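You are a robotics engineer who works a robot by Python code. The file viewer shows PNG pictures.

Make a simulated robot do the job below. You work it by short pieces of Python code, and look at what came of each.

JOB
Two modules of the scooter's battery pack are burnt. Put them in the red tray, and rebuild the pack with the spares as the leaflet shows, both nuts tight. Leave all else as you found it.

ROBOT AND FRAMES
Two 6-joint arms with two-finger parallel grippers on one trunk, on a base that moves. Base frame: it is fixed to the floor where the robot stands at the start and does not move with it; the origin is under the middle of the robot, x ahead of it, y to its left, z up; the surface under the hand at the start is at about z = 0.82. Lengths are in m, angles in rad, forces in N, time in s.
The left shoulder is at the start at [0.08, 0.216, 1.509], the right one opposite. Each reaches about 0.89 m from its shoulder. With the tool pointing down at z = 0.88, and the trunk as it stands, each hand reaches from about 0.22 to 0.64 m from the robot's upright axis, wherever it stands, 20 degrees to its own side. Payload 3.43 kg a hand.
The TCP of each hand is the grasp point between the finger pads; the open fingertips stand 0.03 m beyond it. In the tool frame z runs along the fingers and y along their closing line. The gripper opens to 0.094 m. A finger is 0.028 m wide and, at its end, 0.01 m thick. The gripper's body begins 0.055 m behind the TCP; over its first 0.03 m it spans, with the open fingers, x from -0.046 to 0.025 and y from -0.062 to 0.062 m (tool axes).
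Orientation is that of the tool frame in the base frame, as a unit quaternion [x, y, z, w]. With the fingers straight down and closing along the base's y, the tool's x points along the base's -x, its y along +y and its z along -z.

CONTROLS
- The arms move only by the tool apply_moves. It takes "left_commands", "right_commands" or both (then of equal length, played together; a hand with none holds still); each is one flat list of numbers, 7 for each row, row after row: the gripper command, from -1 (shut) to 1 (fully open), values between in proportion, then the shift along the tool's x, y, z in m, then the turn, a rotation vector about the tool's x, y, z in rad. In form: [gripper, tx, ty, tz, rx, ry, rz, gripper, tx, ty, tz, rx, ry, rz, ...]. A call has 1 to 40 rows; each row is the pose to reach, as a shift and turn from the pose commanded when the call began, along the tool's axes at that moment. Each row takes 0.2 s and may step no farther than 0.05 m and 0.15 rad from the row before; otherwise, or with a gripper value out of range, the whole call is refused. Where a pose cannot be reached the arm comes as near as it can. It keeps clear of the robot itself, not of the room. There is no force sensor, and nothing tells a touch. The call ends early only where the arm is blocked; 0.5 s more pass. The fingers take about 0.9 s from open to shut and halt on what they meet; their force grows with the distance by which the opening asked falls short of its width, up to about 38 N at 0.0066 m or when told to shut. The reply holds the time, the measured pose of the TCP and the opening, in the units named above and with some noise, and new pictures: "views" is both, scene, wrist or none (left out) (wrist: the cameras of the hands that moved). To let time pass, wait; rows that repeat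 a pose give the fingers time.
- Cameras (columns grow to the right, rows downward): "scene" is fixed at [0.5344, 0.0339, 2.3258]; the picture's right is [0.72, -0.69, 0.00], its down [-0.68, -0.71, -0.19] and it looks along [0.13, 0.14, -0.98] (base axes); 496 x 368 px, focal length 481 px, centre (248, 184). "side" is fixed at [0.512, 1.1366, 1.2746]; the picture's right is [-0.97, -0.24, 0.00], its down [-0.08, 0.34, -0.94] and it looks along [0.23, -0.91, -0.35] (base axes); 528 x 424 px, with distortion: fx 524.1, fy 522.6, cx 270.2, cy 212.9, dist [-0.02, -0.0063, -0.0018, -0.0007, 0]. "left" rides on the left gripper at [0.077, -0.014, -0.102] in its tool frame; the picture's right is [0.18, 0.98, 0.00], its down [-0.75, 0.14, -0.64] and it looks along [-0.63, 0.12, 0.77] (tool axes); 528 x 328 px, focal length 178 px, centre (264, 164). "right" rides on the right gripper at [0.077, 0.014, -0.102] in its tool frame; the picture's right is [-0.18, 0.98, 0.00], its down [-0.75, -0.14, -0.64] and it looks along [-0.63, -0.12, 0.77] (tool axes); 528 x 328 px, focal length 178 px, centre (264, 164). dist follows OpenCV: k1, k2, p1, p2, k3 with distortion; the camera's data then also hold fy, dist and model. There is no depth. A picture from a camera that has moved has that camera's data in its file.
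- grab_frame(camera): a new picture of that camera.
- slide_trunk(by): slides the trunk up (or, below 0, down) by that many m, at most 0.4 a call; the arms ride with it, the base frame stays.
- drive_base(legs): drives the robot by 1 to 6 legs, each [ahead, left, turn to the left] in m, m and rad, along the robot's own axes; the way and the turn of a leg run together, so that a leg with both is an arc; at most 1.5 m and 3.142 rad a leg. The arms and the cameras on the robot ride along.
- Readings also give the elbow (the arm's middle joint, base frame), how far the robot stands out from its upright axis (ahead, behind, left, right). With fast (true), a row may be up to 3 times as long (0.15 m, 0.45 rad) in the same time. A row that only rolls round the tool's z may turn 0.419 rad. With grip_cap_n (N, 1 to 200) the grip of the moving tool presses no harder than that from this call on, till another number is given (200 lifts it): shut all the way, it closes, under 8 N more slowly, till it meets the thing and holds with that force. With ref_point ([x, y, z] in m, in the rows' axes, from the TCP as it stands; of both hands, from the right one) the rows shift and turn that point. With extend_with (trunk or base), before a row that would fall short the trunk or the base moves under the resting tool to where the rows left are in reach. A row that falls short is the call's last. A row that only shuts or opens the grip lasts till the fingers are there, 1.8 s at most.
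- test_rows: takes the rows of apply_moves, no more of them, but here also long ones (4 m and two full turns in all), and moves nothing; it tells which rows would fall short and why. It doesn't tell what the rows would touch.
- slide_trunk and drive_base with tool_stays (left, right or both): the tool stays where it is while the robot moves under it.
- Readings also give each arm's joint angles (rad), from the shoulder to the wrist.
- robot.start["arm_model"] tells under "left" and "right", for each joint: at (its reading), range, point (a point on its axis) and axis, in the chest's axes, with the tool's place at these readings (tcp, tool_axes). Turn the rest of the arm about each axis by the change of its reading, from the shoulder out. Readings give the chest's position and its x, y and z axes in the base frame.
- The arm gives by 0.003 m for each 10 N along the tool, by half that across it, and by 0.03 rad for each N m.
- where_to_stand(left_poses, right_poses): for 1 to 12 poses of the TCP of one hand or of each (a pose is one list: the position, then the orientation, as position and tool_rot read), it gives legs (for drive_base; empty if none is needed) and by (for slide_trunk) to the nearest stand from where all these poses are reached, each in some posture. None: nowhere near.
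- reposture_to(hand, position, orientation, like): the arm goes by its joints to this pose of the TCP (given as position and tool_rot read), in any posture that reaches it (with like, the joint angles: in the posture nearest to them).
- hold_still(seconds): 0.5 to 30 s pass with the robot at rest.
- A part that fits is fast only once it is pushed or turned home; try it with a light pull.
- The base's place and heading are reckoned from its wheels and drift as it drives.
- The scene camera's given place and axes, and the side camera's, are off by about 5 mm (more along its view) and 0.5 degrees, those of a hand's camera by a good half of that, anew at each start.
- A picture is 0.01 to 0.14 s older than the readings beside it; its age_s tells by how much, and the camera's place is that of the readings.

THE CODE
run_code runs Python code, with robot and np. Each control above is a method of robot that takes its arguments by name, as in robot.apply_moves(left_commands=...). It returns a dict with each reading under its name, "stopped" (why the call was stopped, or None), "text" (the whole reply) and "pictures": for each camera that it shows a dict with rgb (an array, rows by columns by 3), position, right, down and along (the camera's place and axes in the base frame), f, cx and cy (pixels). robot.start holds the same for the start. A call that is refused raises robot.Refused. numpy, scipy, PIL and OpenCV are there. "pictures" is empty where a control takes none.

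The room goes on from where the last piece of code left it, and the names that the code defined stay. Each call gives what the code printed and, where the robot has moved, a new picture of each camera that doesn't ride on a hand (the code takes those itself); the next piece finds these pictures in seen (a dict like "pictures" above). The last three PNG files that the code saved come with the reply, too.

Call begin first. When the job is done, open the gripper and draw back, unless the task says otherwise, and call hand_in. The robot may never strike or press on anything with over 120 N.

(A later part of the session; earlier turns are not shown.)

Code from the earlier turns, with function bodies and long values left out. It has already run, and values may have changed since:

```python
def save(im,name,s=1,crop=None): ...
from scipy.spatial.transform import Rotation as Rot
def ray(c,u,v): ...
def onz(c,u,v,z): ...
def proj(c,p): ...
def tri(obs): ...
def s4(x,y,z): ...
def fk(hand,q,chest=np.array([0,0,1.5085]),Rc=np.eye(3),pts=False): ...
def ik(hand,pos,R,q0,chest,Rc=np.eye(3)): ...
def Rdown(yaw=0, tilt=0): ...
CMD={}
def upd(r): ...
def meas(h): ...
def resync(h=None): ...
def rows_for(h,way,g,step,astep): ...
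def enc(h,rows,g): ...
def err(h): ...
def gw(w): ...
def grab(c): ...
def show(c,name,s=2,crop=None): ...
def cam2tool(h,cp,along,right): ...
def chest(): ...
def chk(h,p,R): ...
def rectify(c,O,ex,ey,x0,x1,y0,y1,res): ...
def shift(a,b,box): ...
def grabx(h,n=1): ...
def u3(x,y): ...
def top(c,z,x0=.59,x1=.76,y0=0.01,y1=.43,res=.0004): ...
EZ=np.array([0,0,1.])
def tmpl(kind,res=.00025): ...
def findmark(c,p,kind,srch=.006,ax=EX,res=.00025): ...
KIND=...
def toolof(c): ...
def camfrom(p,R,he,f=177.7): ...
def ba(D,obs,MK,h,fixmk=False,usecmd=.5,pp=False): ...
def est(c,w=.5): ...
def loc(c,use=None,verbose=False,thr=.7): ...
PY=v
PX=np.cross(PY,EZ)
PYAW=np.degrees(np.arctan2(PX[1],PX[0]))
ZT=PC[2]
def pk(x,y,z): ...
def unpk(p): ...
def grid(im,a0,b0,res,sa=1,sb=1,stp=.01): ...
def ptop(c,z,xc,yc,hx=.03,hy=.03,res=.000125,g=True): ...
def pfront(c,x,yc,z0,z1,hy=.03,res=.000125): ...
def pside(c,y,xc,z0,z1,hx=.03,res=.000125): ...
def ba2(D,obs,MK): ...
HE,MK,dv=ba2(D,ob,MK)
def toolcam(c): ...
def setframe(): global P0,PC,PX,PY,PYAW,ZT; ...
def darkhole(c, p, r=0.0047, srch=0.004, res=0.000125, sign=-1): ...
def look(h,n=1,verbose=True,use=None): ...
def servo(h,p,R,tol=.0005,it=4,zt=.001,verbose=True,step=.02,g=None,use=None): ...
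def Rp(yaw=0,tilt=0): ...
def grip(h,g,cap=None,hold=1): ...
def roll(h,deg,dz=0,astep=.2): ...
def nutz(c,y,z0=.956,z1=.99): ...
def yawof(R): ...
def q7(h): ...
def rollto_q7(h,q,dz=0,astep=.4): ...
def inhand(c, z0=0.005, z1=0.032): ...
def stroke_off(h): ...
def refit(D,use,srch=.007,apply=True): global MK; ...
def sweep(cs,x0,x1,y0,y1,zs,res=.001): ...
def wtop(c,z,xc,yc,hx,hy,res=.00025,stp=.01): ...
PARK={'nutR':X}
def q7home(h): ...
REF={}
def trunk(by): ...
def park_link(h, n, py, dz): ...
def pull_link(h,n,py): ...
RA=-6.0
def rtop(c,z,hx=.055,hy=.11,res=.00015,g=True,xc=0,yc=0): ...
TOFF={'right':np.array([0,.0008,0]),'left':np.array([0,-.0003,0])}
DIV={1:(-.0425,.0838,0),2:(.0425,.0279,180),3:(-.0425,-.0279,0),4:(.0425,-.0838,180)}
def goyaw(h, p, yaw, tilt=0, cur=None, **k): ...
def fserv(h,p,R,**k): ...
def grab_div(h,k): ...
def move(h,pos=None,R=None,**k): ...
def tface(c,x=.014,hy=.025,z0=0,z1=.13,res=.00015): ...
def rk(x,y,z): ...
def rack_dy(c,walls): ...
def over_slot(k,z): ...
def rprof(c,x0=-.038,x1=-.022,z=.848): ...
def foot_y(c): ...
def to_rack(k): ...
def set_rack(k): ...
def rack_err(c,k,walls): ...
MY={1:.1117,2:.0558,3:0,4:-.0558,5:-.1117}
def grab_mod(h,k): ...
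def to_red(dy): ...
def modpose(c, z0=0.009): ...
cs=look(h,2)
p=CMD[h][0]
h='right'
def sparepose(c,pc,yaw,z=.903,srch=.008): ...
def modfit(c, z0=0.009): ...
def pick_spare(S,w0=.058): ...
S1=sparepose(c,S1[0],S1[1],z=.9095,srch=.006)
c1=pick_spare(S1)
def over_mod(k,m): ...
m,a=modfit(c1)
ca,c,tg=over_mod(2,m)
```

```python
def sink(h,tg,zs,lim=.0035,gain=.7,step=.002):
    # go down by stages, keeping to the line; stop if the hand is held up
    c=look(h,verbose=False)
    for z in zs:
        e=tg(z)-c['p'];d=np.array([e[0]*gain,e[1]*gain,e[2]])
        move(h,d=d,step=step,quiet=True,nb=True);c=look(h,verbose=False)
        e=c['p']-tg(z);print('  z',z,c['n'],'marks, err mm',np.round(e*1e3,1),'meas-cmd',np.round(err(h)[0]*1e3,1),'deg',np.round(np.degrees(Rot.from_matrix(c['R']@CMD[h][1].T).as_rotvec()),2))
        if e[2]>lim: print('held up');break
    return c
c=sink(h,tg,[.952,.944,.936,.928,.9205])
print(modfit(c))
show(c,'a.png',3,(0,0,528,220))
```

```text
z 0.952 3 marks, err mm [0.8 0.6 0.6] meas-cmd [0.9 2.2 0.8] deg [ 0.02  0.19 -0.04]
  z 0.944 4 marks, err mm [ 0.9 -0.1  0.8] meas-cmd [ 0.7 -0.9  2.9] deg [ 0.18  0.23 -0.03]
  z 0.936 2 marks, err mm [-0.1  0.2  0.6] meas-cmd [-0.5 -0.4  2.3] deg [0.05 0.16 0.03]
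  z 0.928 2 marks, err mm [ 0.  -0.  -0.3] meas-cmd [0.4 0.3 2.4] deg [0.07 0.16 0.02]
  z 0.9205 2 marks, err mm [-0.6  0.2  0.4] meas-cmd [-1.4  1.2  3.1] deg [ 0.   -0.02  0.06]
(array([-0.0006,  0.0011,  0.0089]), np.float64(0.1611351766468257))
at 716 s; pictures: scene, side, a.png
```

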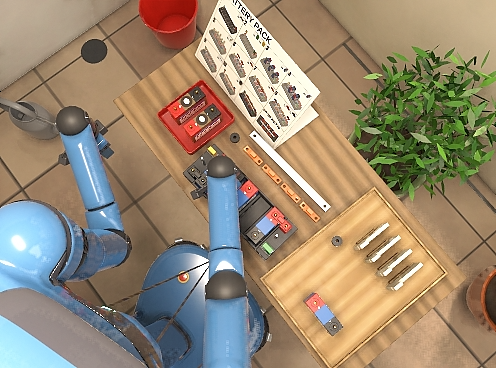

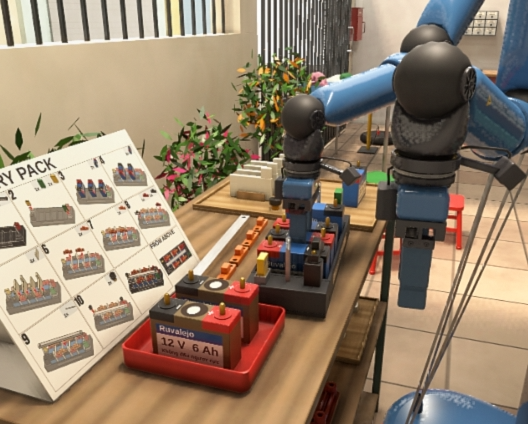

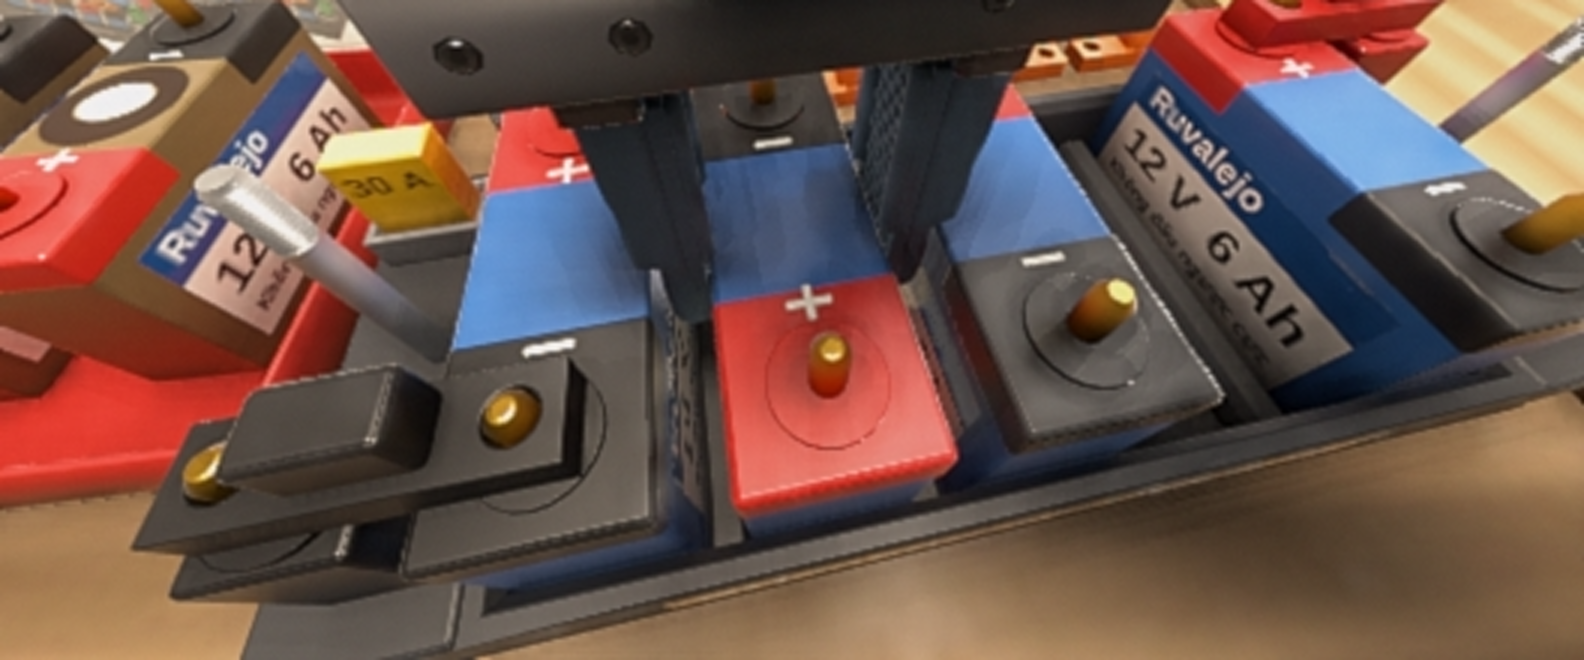

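```python
def push_home(h,dz=.005):
    c0=look(h,2,verbose=False)
    move(h,d=-EZ*dz,step=.001,quiet=True,hold=2);c1=look(h,2,verbose=False)
    move(h,d=EZ*(dz+.001),step=.002,quiet=True);c2=look(h,2,verbose=False)
    print('push z',c0['p'][2].round(4),c1['p'][2].round(4),c2['p'][2].round(4),'n',c0['n'],c1['n'],c2['n'])
    return c0,c1,c2
A=push_home(h);print([modfit(c)[0] for c in A])
grip(h,gw(.046))
move(h,d=EZ*.03,step=.004,quiet=True)
move(h,pk(0.02,.04,.98),quiet=True)
c=look(h,2)
def mod_in_pack(c,k):
    j=2*(k-1);z=ZT
    A=findmark(c,MK[j],KIND[j],.004);B=findmark(c,MK[j+1],KIND[j+1],.004)
    if A is None or B is None: return None
    return np.round((unpk(A[2])-unpk(MK[j]))[:2]*1e3,2),np.round((unpk(B[2])-unpk(MK[j+1]))[:2]*1e3,2),round(float(min(A[1],B[1])),2)
for k in (1,2,3,5): print(k,mod_in_pack(c,k))
show(c,'a.png',3,(0,0,528,220))
```

```text
BIG ERR clock: 717.4
left_position: [0.48, 0.5971, 1.0184]
left_tool_rot: [-0.003, 1.0, 0.002, 0.001]
left_grip_width: 0.0538
left_joint angles: [1.08, -0.037, 0.0, 1.976, 0.0, -1.936, -1.073]
left_elbow: [0.3355, 0.3251, 1.1424]
right_position: [0.6651, 0.2818, 0.9215]
right_tool_rot: [0.003, 1.0, 0.0, 0.002]
right_grip_width: 0.0417
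right_joint angles: [-0.874, 0.585, 0.0, 0.787, -0.003, -1.372, 0.88]
right_elbow: [0.4714, 0.0517, 1.2263]
right joints allow a turn about the tool's z of: [2.094, -3.84]
trunk travel left (down, up): [-0.84, 0.0]
robot x, y, heading: [0.2426, 0.0899, -0.003]
stands out: [0.477, 0.407, 0.561, 0.38]
chest position: [0.2416, 0.0883, 1.5062]
chest axes: [[1.0, -0.0021, 0.0007], [0.0021, 1.0, 0.0002], [-0.0007, -0.0002, 1.0]]
push z 0.9209 0.9208 0.921 n 2 2 2
[array([-0.0006,  0.0011,  0.0089]), array([-0.0006,  0.0011,  0.0089]), array([-0.0006,  0.0011,  0.0089])]
loc [0, 5, 8, 9] res 0.3 tcp [0.6871 0.2634 0.9799] -cmd mm [-0.1 -1.7 -0.1] deg [ 0.28 -0.    0.08]
1 (array([-0.  , -0.09]), array([-0.05, -0.01]), 0.69)
2 (array([-0.52, -0.36]), array([-0.6 , -0.44]), 0.79)
3 (array([-0.6 ,  0.44]), array([0.  , 0.28]), 0.44)
5 (array([ 0.11, -0.08]), array([-0.03, -0.02]), 0.7)
at 723 s; pictures: scene, side, a.png
```

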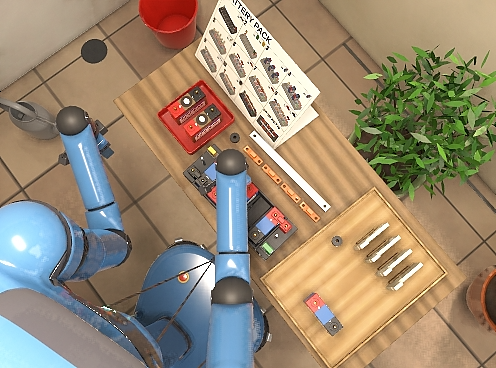

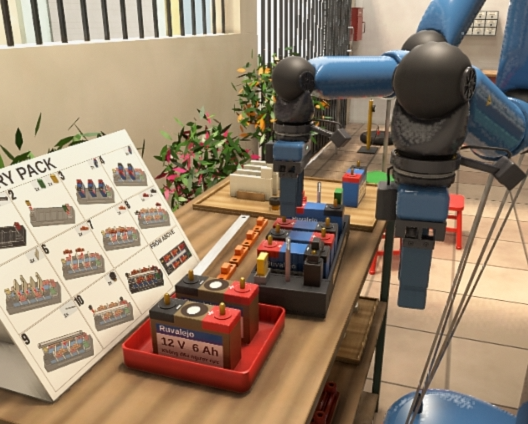

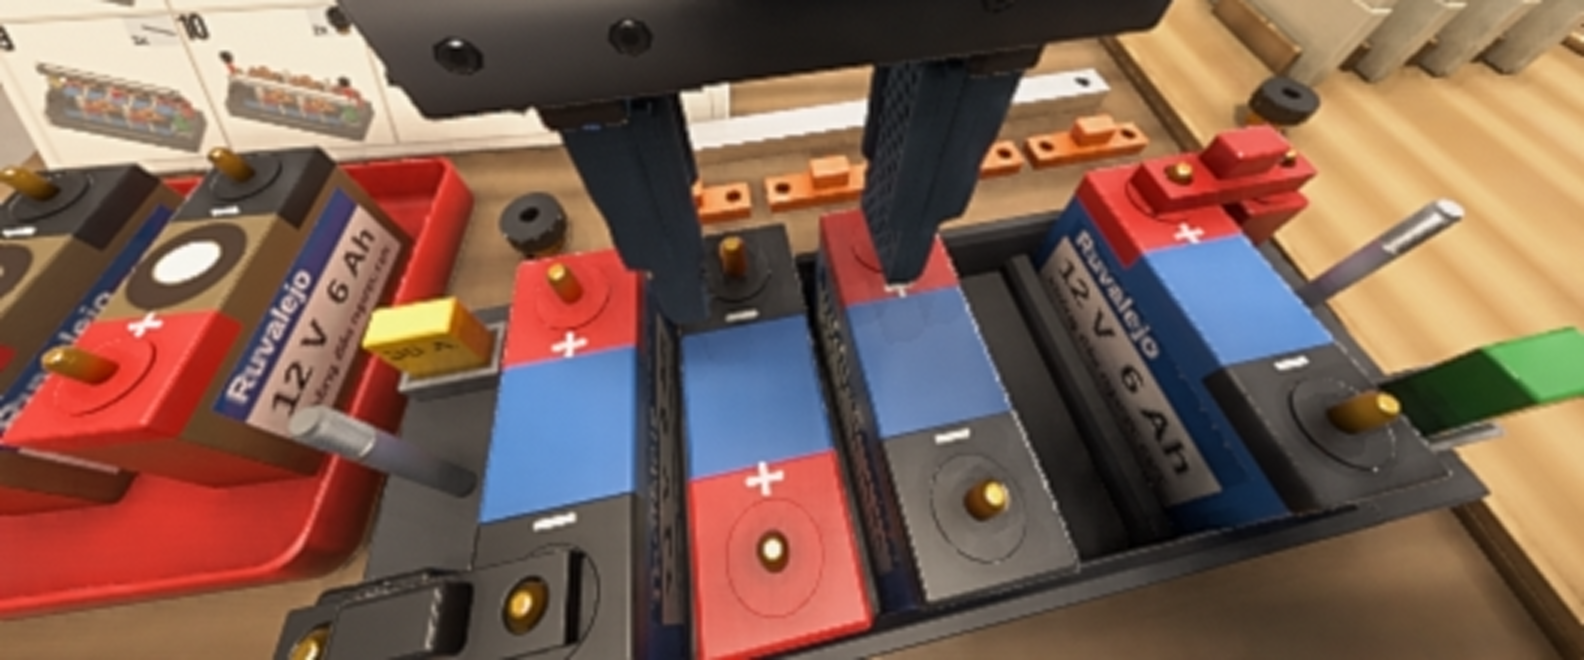

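```python
move(h,d=EZ*.03,quiet=True)
goyaw(h,(.6106,-.1853,1.0),-96.5,g=gw(.058),quiet=True)
c=look(h,2);S2=sparepose(c,(.6106,-.1853),-96.8,z=.9095)
def pick_spare(S,w0=.058,zl=1.038):
    R=Rdown(S[1])
    move(h,S[0]+EZ*.045-R@TOFF[h],R,g=gw(w0),quiet=True,step=.012)
    for zt in (.03,.009,.009):
        c=look(h,2,verbose=False);m,a=modfit(c,c['p'][2]-S[0][2]);print('in tool',np.round(m*1e3,1),round(a,2))
        assert abs(m[0])<.005 and abs(m[1])<.005
        d=c['R']@(m-TOFF[h]-np.array([0,0,zt]))
        move(h,R=CMD[h][1]@Rot.from_euler('z',a*.8,degrees=True).as_matrix(),d=d,step=.005,quiet=True)
    w=grip(h,-1,cap=200);print('w',w);assert .036<w<.044
    c0=look(h,2,verbose=False);print('held',modfit(c0))
    move(h,d=EZ*.02,step=.004,quiet=True)
    p=CMD[h][0];move(h,(p[0],p[1],zl),step=.012,nb=True)
    c1=look(h,2,verbose=False);print('held',modfit(c1));return c1
c1=pick_spare(S2)
m,a=modfit(c1)
USE=[0,1,4,5,8,9]
ca,c,tg=over_mod(4,m)
show(ca,'a.png',3,(0,0,528,220));show(c,'b.png',3,(0,0,528,220))
```

```text
loc [] res None tcp [ 0.6101 -0.1863  0.9999] -cmd mm [-0.5 -1.  -0.2] deg [ 0.19  0.17 -0.05]
spare [ 0.6103 -0.1854  0.9095] yaw -96.0 L 48.7 sc 0.76 0.73
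in tool [ 0.4  1.5 45.2] 0.32
in tool [-0.6  0.3 29.6] 0.23
in tool [-1.5  0.7  8.4] -0.47
w 0.0419
held (array([0.0005, 0.0011, 0.0089]), np.float64(0.139219439696993))
right at [ 0.6101 -0.1865  1.0384] err mm [0.7 0.6 0.4] deg [0.18 0.32 0.07] w 0.0419 q [0.204, -0.126, 0.0, 2.136, 0.002, -2.016, 1.471]
held (array([0.0005, 0.0011, 0.0089]), np.float64(0.12016493871267862))
BIG ERR clock: 738.5
left_position: [0.4824, 0.5975, 1.0159]
left_tool_rot: [-0.003, 1.0, 0.002, 0.0]
left_grip_width: 0.0538
left_joint angles: [1.08, -0.037, 0.0, 1.976, 0.0, -1.937, -1.073]
left_elbow: [0.3342, 0.3259, 1.1418]
right_position: [0.6705, -0.1485, 1.0449]
right_tool_rot: [0.743, 0.669, 0.001, -0.002]
right_grip_width: 0.0419
right_joint angles: [0.061, 0.024, 0.0, 1.998, 0.002, -2.021, 1.614]
right_elbow: [0.3682, -0.1285, 1.1449]
right hand out of reach, approached as far as the arm can: row 6 (row 6: joint 5 at its end (1 is at the shoulder); short by 0.016 m and 0.0 rad)
right joints allow a turn about the tool's z of: [1.396, -4.538]
trunk travel left (down, up): [-0.84, 0.0]
robot x, y, heading: [0.2426, 0.0899, -0.003]
stands out: [0.478, 0.407, 0.561, 0.38]
chest position: [0.2446, 0.088, 1.5057]
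chest axes: [[1.0, -0.002, -0.0009], [0.002, 1.0, 0.0002], [0.0009, -0.0002, 1.0]]
['right hand out of reach, approached as far as the arm can: row 6 (row 6: joint 5 at its end (1 is at the shoulder); short by 0.016 m and 0.0 rad)']
Traceback (most recent call last):
  File "code59", line 21, in <module>
    ca,c,tg=over_mod(4,m)
            ~~~~~~~~^^^^^
  File "code56", line 3, in over_mod
    move(h,(.75,-.09,1.06),step=.015,nb=True,quiet=True)
    ~~~~^^^^^^^^^^^^^^^^^^^^^^^^^^^^^^^^^^^^^^^^^^^^^^^^
  File "code41", line 11, in move
    print([l for l in r['text'].split('\n') if 'out of reach' in l]);resync(h);NB[h]=1;raise RuntimeError('short')
                                                                                       ^^^^^^^^^^^^^^^^^^^^^^^^^^^
RuntimeError: short
at 739 s; pictures: scene, side
```

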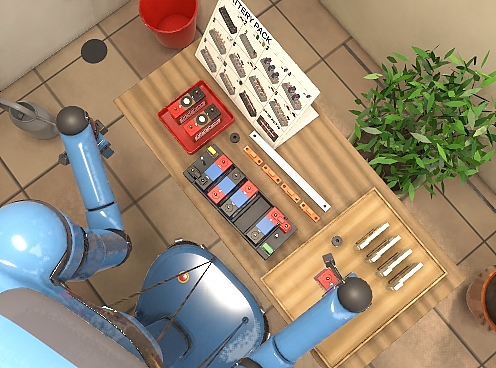

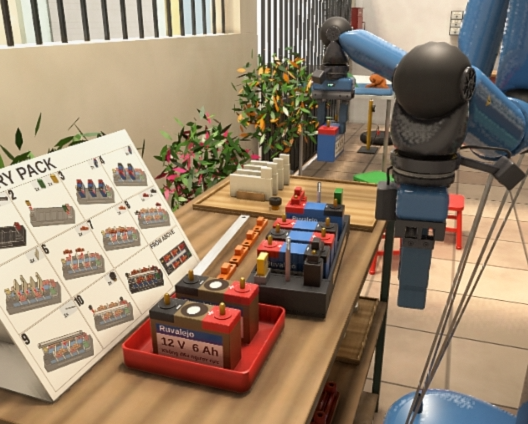

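```python
move(h,(.675,-.147,1.032),Rdown(-96),step=.01)
move(h,(.76,-.09,1.045),step=.015)
ca,c,tg=over_mod(4,m)
show(ca,'a.png',3,(0,0,528,220));show(c,'b.png',3,(0,0,528,220))
```

```text
right at [ 0.6749 -0.1456  1.0315] err mm [-0.1  1.4 -0.5] deg [-0.26 -0.23 -0.  ] w 0.0419 q [0.047, 0.021, 0.0, 1.962, -0.003, -1.976, 1.625]
right at [ 0.7592 -0.0888  1.0445] err mm [-0.8  1.2 -0.5] deg [-0.26 -0.23 -0.  ] w 0.0419 q [-0.093, 0.258, 0.0, 1.698, -0.005, -1.95, 1.763]
  servo 4 marks, err mm [-0.7 -0.9 -3.8] deg [-0.01 -0.05  0.03]
  servo 4 marks, err mm [-0.4  0.1  0.2] deg [-0.04 -0.11  0.03]
  servo 4 marks, err mm [-1.  -1.  -2.9] deg [-0.13 -0.11  0.03]
  servo 4 marks, err mm [-0.2  0.5  0.8] deg [-0.03 -0.11  0.04]
  servo 4 marks, err mm [-0.2  0.4  0.6] deg [-0.04 -0.1   0.06]
  servo 4 marks, err mm [-0.9  1.1 -1.4] deg [-0.1  -0.08  0.04]
  servo 4 marks, err mm [-0.2 -1.2 -0.5] deg [-0.09 -0.07  0.07]
  servo 4 marks, err mm [0.5 0.5 0.1] deg [-0.09 -0.02  0.01]
  servo 4 marks, err mm [-0.5 -0.9 -0.1] deg [-0.1  -0.03  0.03]
  servo 4 marks, err mm [0.1 0.6 0.5] deg [-0.09 -0.03  0.01]
(array([0.0004, 0.0011, 0.009 ]), np.float64(0.22215580631488838))
at 757 s; pictures: scene, side, a.png, b.png
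```

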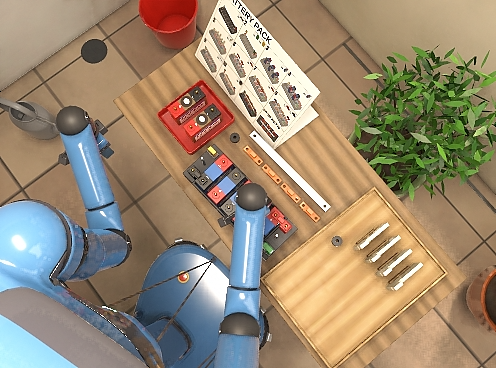

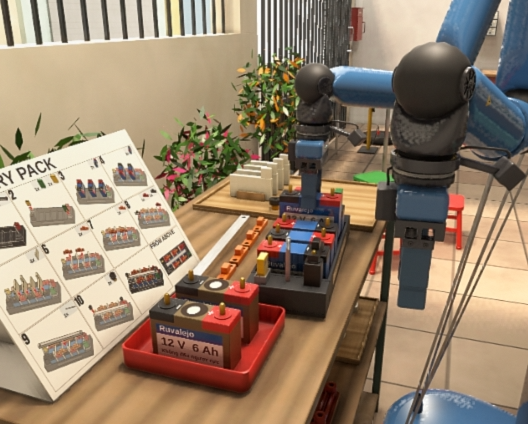

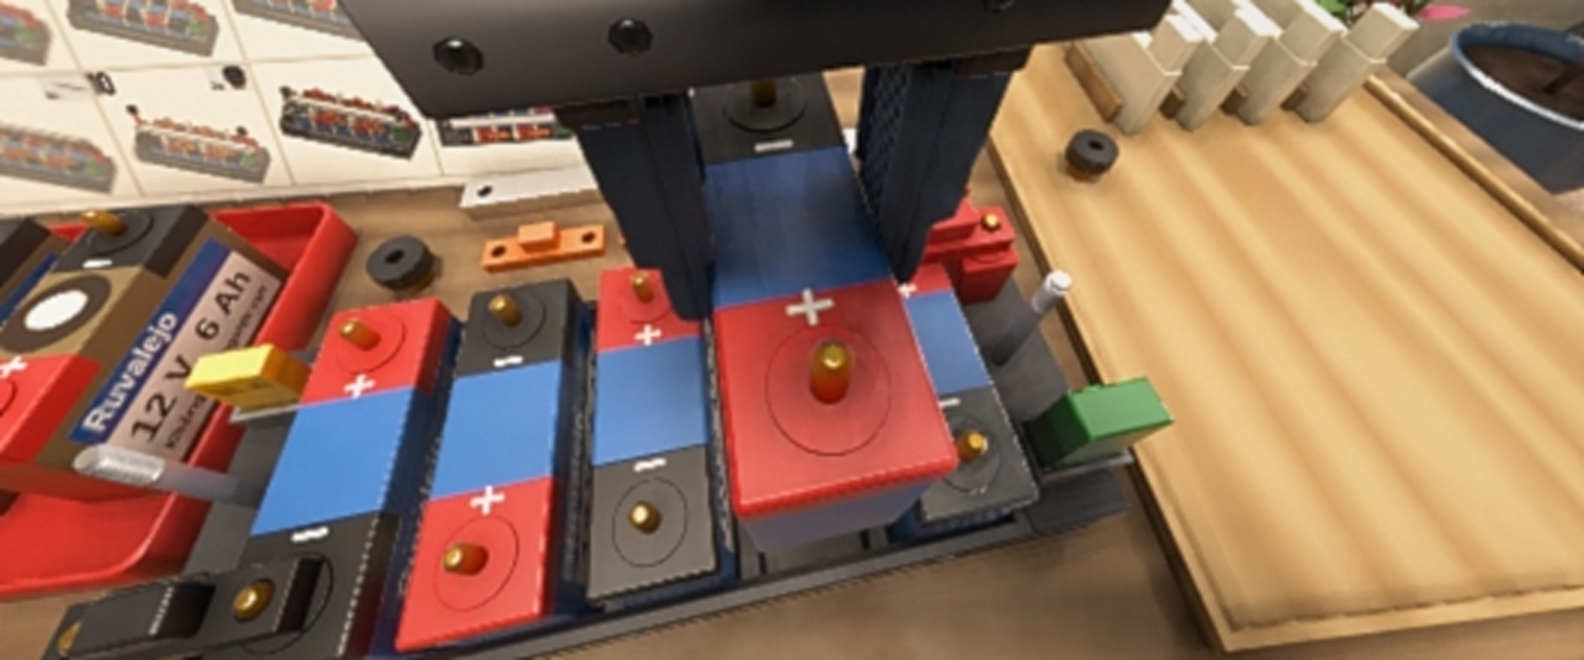

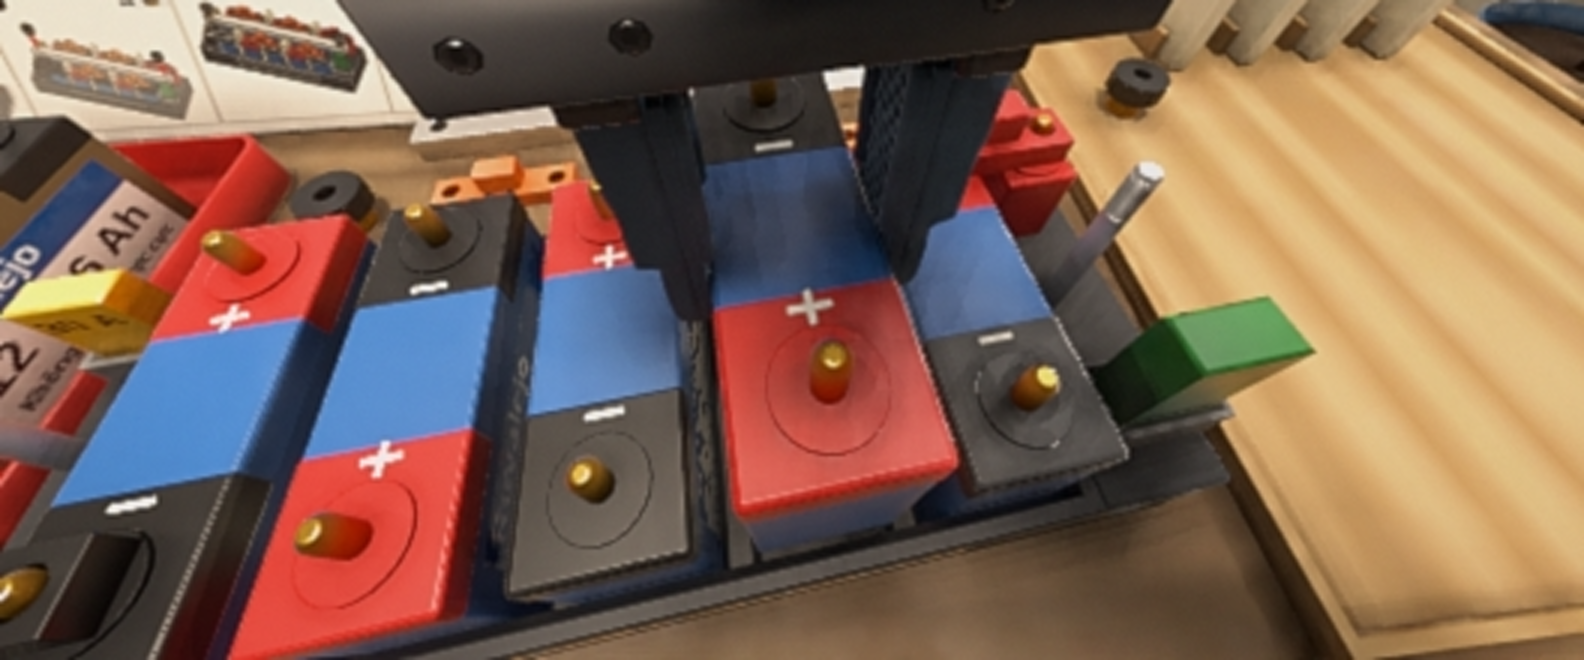

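```python
import io,contextlib
c=sink(h,tg,[.952,.944,.936,.928,.9205])
assert abs(c['p'][2]-.9205)<.002
buf=io.StringIO()
with contextlib.redirect_stdout(buf): A=push_home(h,.004)
print(buf.getvalue()[-60:])
grip(h,gw(.046))
move(h,d=EZ*.03,step=.004,quiet=True)
CM=[]
for p,yaw in [(pk(.04,-.03,.99),0),(pk(.04,.04,.99),0),(pk(0,0,1.0),90)]:
    goyaw(h,p,yaw,g=1,quiet=True);c=look(h,2);CM.append(c)
    for k in (1,2,3,4,5): print(k,mod_in_pack(c,k))
show(CM[0],'a.png',3,(0,0,528,220))
save(ptop(CM[0],ZT,0,0,.07,.15,.0002),'b.png')
```

```text
z 0.952 4 marks, err mm [-0.5 -0.3  0.8] meas-cmd [-0.8 -0.2  0.4] deg [-0.15 -0.03  0.03]
  z 0.944 4 marks, err mm [-0.7 -0.9 -1.5] meas-cmd [-2.6 -0.  -1. ] deg [-0.11 -0.05  0.06]
  z 0.936 4 marks, err mm [-0.4  1.9  0.7] meas-cmd [-1.7  1.7  0.6] deg [-0.14 -0.06  0.02]
  z 0.928 3 marks, err mm [-0.  -1.   0.8] meas-cmd [-2.8  0.6 -0.7] deg [0.07 0.   0.04]
  z 0.9205 3 marks, err mm [ 0.3 -0.8  0.1] meas-cmd [-1.8  0.8  0.9] deg [-0.02  0.08  0.18]
push z 0.9206 0.9205 0.9205 n 3 3 3

loc [0, 4, 5, 8, 9] res 0.18 tcp [0.7052 0.1941 0.9903] -cmd mm [-1.2 -0.7  0.3] deg [ 0.04 -0.25  0.06]
1 None
2 (array([-0.51, -0.47]), array([-0.68, -0.42]), 0.7)
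3 (array([-0.06, -0.  ]), array([-0.11,  0.06]), 0.72)
4 (array([ 0.28, -0.75]), array([ 0.18, -0.64]), 0.8)
5 (array([ 0.04, -0.04]), array([ 0.04, -0.01]), 0.78)
loc [0, 4, 5, 8, 9] res 0.15 tcp [0.7048 0.2659 0.9889] -cmd mm [-2.1  0.3 -1.1] deg [-0.13 -0.22  0.05]
1 (array([0.13, 0.01]), array([-0.07,  0.11]), 0.68)
2 (array([-0.5 , -0.56]), array([-0.73, -0.5 ]), 0.78)
3 (array([-0.07, -0.04]), array([-0.09,  0.06]), 0.77)
4 (array([ 0.41, -0.65]), array([ 0.22, -0.74]), 0.76)
5 (array([ 0.04, -0.07]), array([0.03, 0.04]), 0.73)
loc [4, 5] res 0.06 tcp [0.6662 0.2262 0.999 ] -cmd mm [-0.4  0.8 -1. ] deg [ 0.07 -0.15  0.14]
1 (array([ 0.38, -0.66]), array([ 0.4 , -0.47]), 0.67)
2 (array([-0.25, -0.93]), array([-0.39, -0.51]), 0.77)
3 (array([ 0.03, -0.08]), array([-0.05,  0.07]), 0.82)
4 (array([ 0.26, -0.51]), array([ 0.03, -0.41]), 0.82)
5 None
at 774 s; pictures: scene, side, a.png, b.png
```

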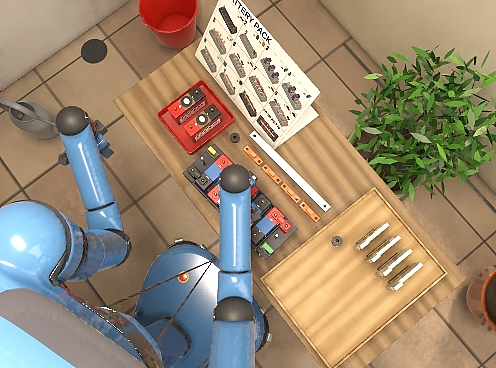

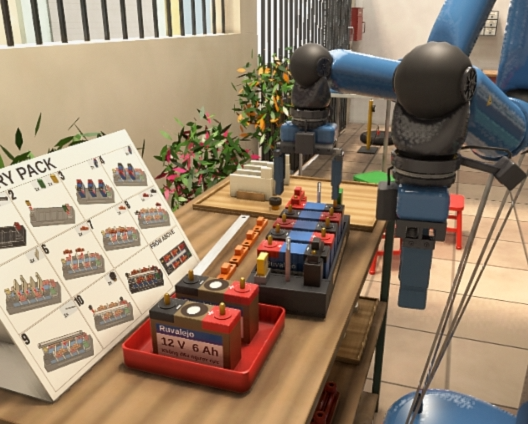

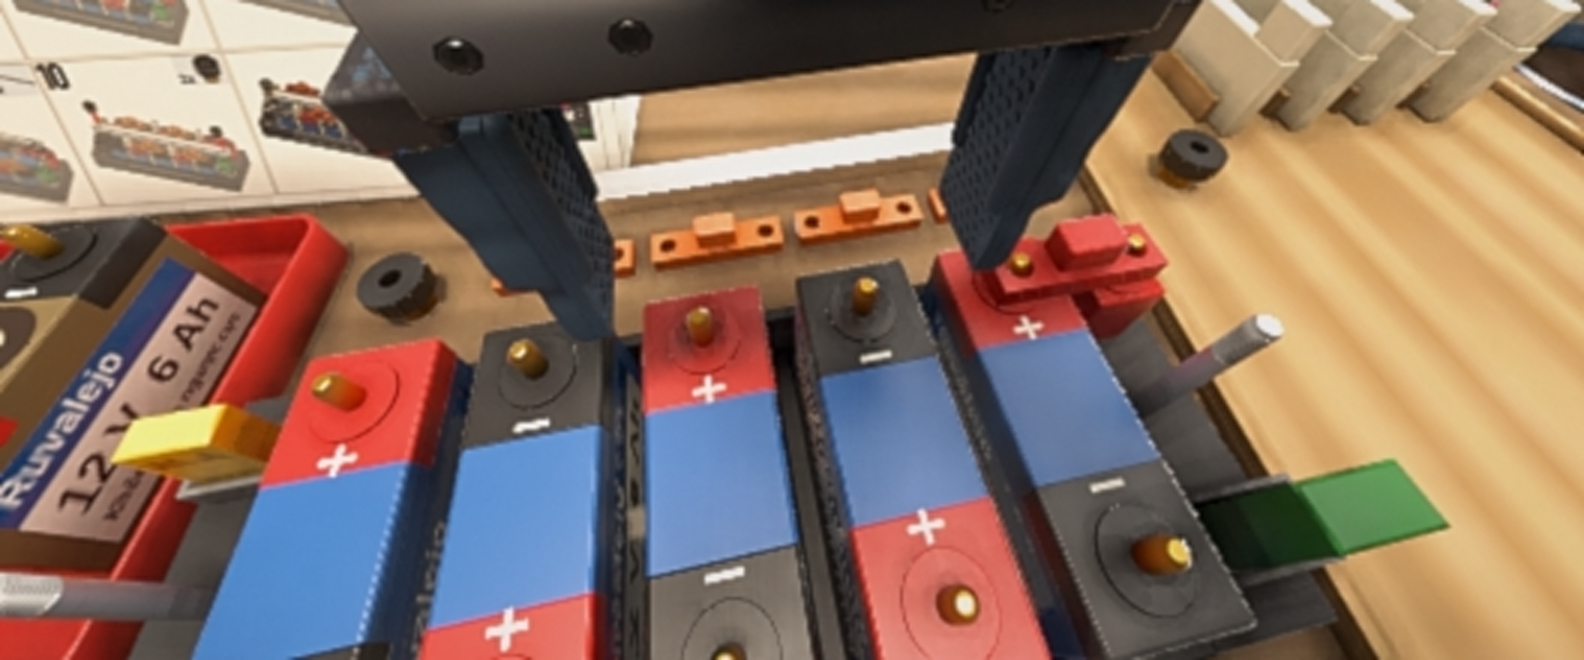

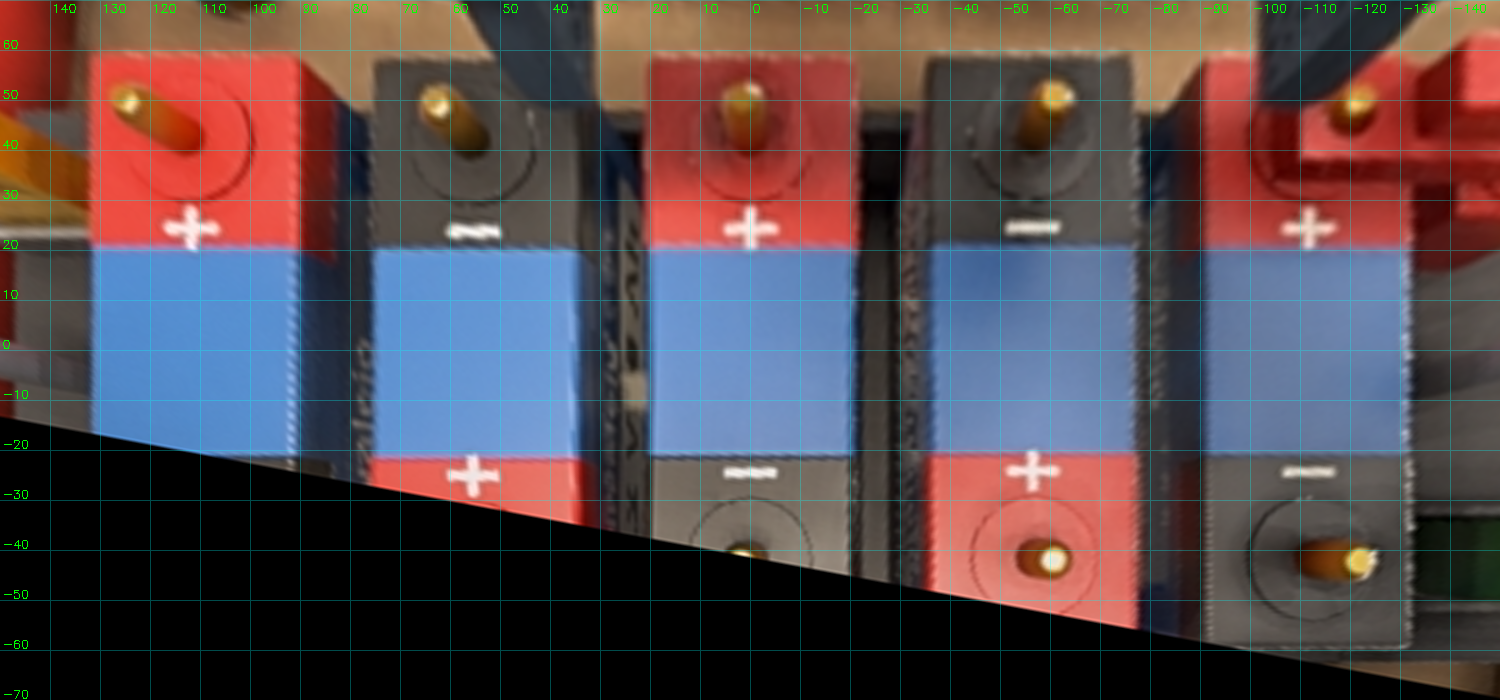

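```python
for j,dx,dy in [(2,-.0005,-.0005),(3,-.0007,-.00045),(6,.00033,-.0007),(7,.0002,-.00067)]: MK[j]=MK[j]+PX*dx+PY*dy
USE=list(range(10))
def gapy(k): return np.mean([unpk(MK[j])[1] for j in range(2*k-2,2*k+2)])
print([gapy(k) for k in (1,2,3,4)])
def from_rack(k):
    p=PARK['d%d'%k]['cmd'][0];pt=PARK['d%d'%k]['p']
    goyaw(h,(pt[0],pt[1],1.0),RA-PYAW,g=gw(.024),quiet=True)
    move(h,(pt[0],pt[1],.965),quiet=True,step=.015)
    ca=look(h,2)
    move(h,(pt[0],pt[1],.9335),step=.005)
    cb=look(h,2)
    grip(h,-1,cap=4);w=grip(h,-1,cap=200);print('w',w);assert .007<w<.012
    c0=look(h,2)
    move(h,d=EZ*.035,step=.004,quiet=True,nb=True)
    move(h,d=EZ*.09,step=.02,quiet=True)
    return ca,cb,c0
def over_gap(k):
    x,y,yaw=DIV[k];R=Rp(yaw);y=gapy(k)
    goyaw(h,(.78,0.02,1.065),yaw/2,quiet=True)
    tg=lambda z:pk(x+DX*np.sign(x),y,z)-R@np.array([0,DY,0])
    goyaw(h,tg(1.055),yaw,quiet=True)
    c=servo(h,tg(1.035),R,it=1,step=.01,zt=.002,verbose=False)
    c=servo(h,tg(1.0195),R,it=6,step=.004,zt=.0012,tol=.0006)
    return c,tg
DX=0;DY=.0012
ca,cb,c0=from_rack(1)
c,tg=over_gap(1)
save(np.hstack([tface(x) for x in (REF['d1'],cb,c0,c)]),'c.png')
save(ptop(c,ZT,-.05,gapy(1),.03,.03,.00006),'b.png');show(c,'a.png',3,(0,0,528,220))
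```

```text
[np.float64(0.08355775931619606), np.float64(0.0276400753403253), np.float64(-0.0283062097206829), np.float64(-0.08411175294017467)]
loc [] res None tcp [ 0.8325 -0.1291  0.9635] -cmd mm [ 0.3 -0.7 -1.5] deg [-0.01 -0.14  0.04]
right at [ 0.8332 -0.1289  0.9339] err mm [ 1.  -0.6  0.4] deg [-0.13 -0.34 -0.07] w 0.0242 q [-0.002, 0.463, 0.0, 1.038, -0.002, -1.494, 0.103]
loc [] res None tcp [ 0.8316 -0.1296  0.9334] -cmd mm [-0.6 -1.3 -0.1] deg [-0.01 -0.11 -0.06]
w 0.0097
loc [] res None tcp [ 0.8324 -0.1291  0.9333] -cmd mm [ 0.3 -0.8 -0.2] deg [-0.06 -0.14 -0.02]
  servo 2 marks, err mm [-0.1  0.3 -0.9] deg [ 0.04 -0.14 -0.12]
at 794 s; pictures: scene, side, c.png, b.png, a.png
```

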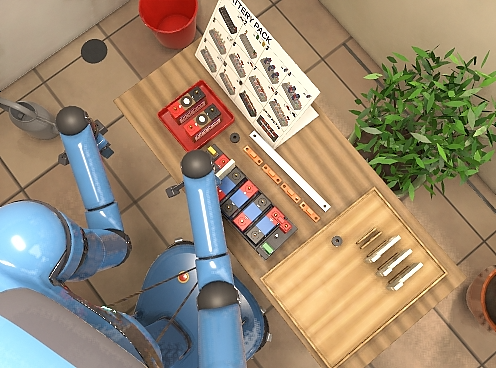

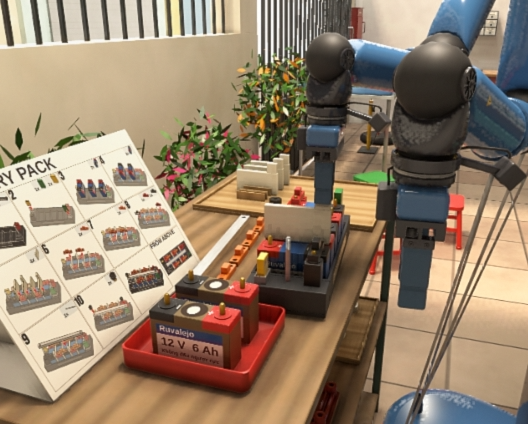

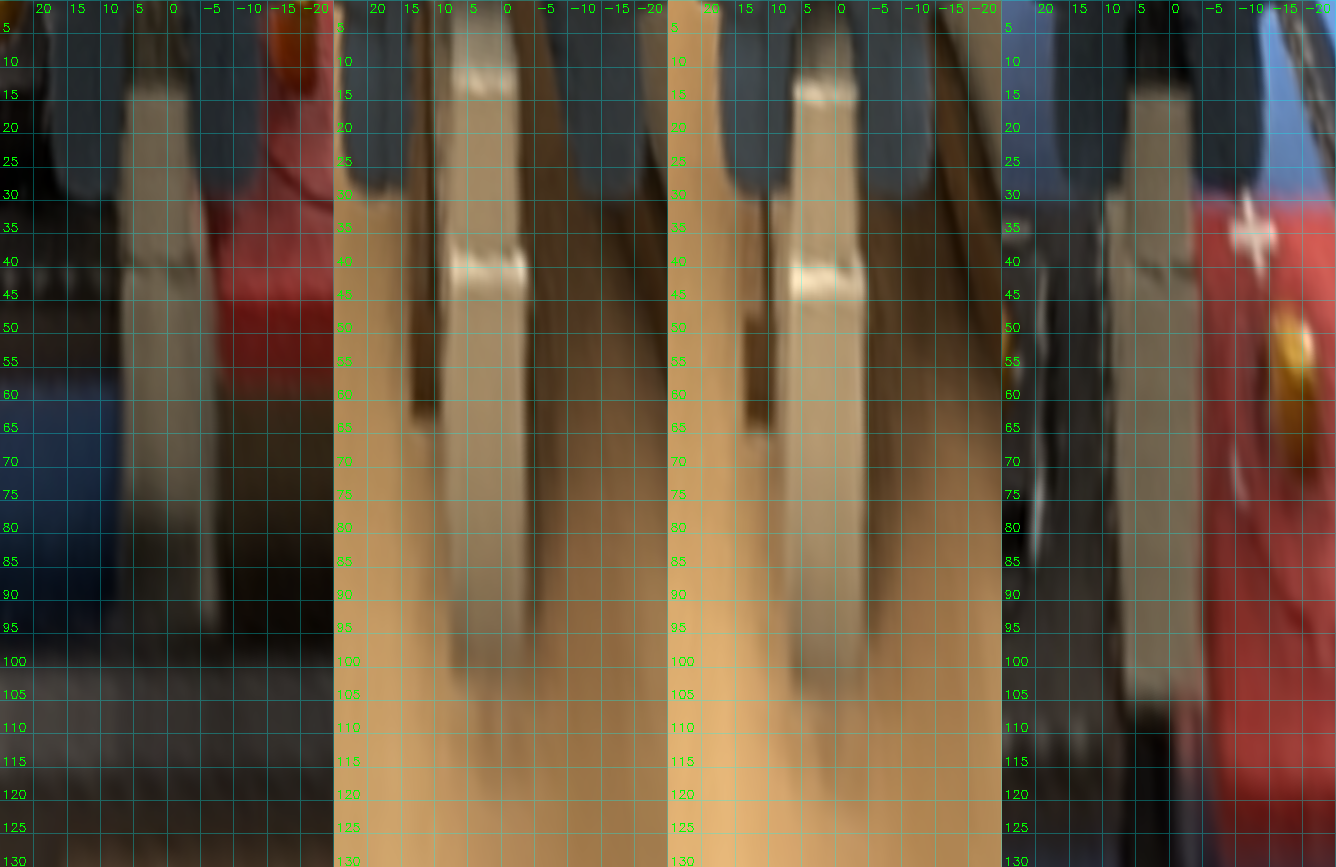

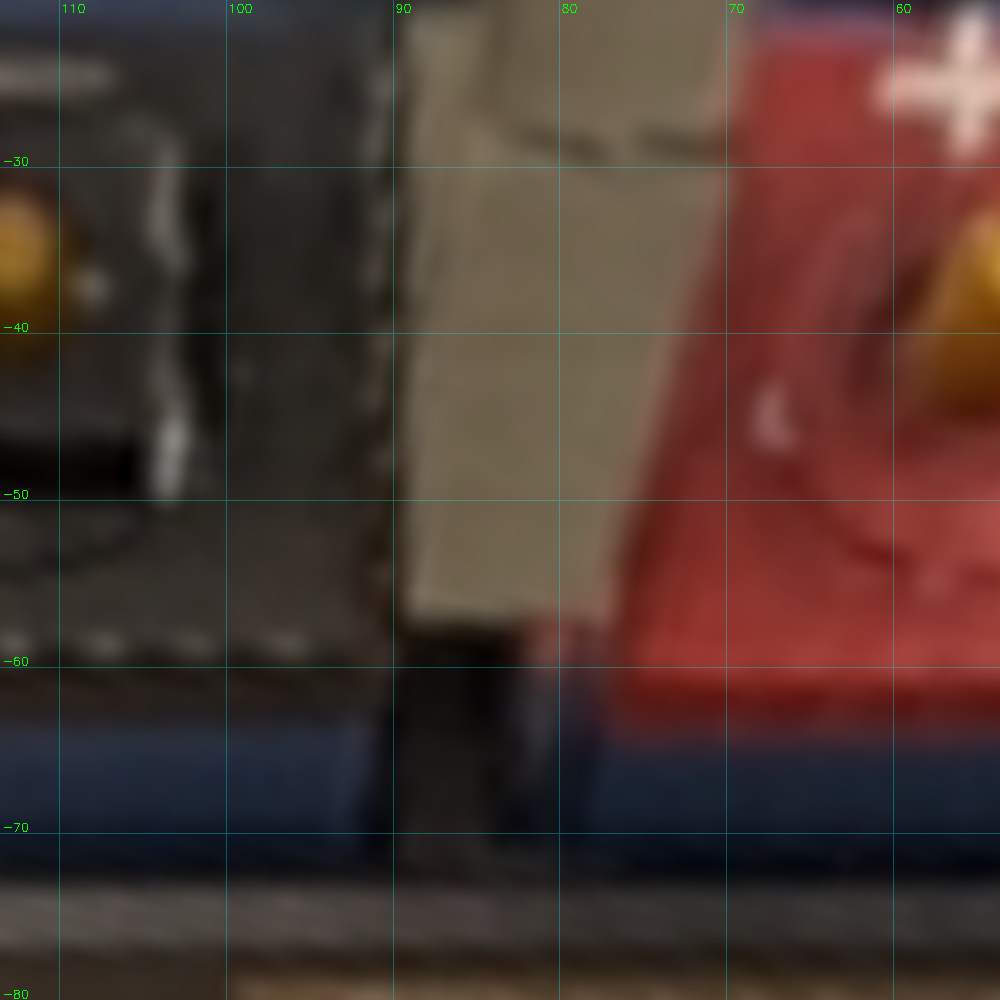

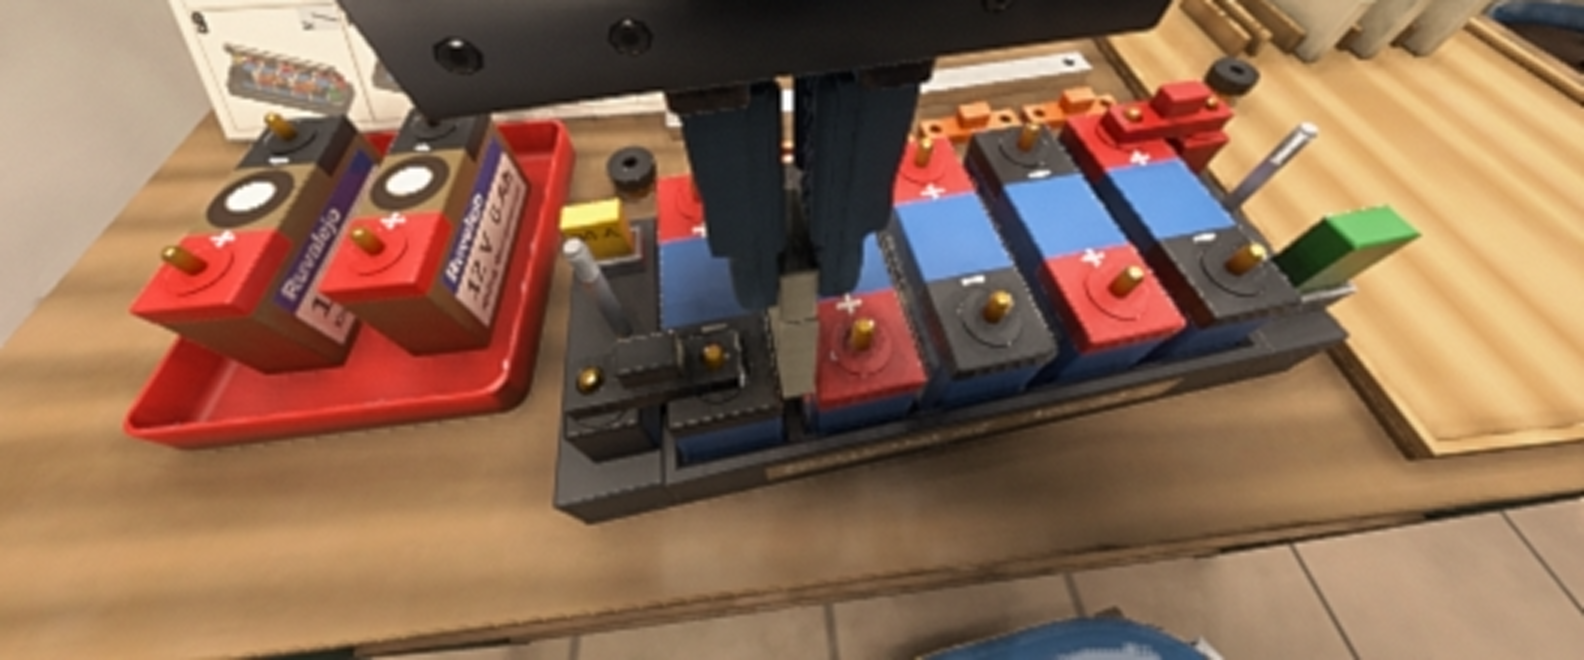

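```python
c=sink(h,tg,[1.012,1.004,.99,.975,.962,.955,.9505],lim=.003,gain=.5)
save(np.hstack([tface(x) for x in (REF['d1'],c)]),'c.png');show(c,'a.png',3,(0,0,528,220))
```

```text
z 1.012 1 marks, err mm [-0.6 -0.  -0.8] meas-cmd [-0.5  0.5  0.3] deg [ 0.06 -0.17 -0.16]
  z 1.004 2 marks, err mm [0.3 0.9 1.9] meas-cmd [ 0.  -0.1  0.4] deg [ 0.04 -0.16 -0.11]
  z 0.99 3 marks, err mm [-0.  -0.8 -1. ] meas-cmd [ 0.1  0.1 -0.7] deg [ 0.04 -0.15 -0.14]
  z 0.975 2 marks, err mm [ 0.6  0.1 -0.2] meas-cmd [ 0.7  1.5 -0.6] deg [ 0.09 -0.21 -0.15]
  z 0.962 3 marks, err mm [ 0.5 -1.2  0. ] meas-cmd [ 2.  -0.6 -2.1] deg [ 0.09 -0.14 -0.12]
  z 0.955 2 marks, err mm [-0.   0.5 -0.4] meas-cmd [ 0.5  0.2 -1. ] deg [ 0.07 -0.2  -0.18]
  z 0.9505 1 marks, err mm [-0.9 -0.8  0.3] meas-cmd [-2.  -0.7 -0.4] deg [ 0.08 -0.18 -0.14]
at 804 s; pictures: scene, side, c.png, a.png
```

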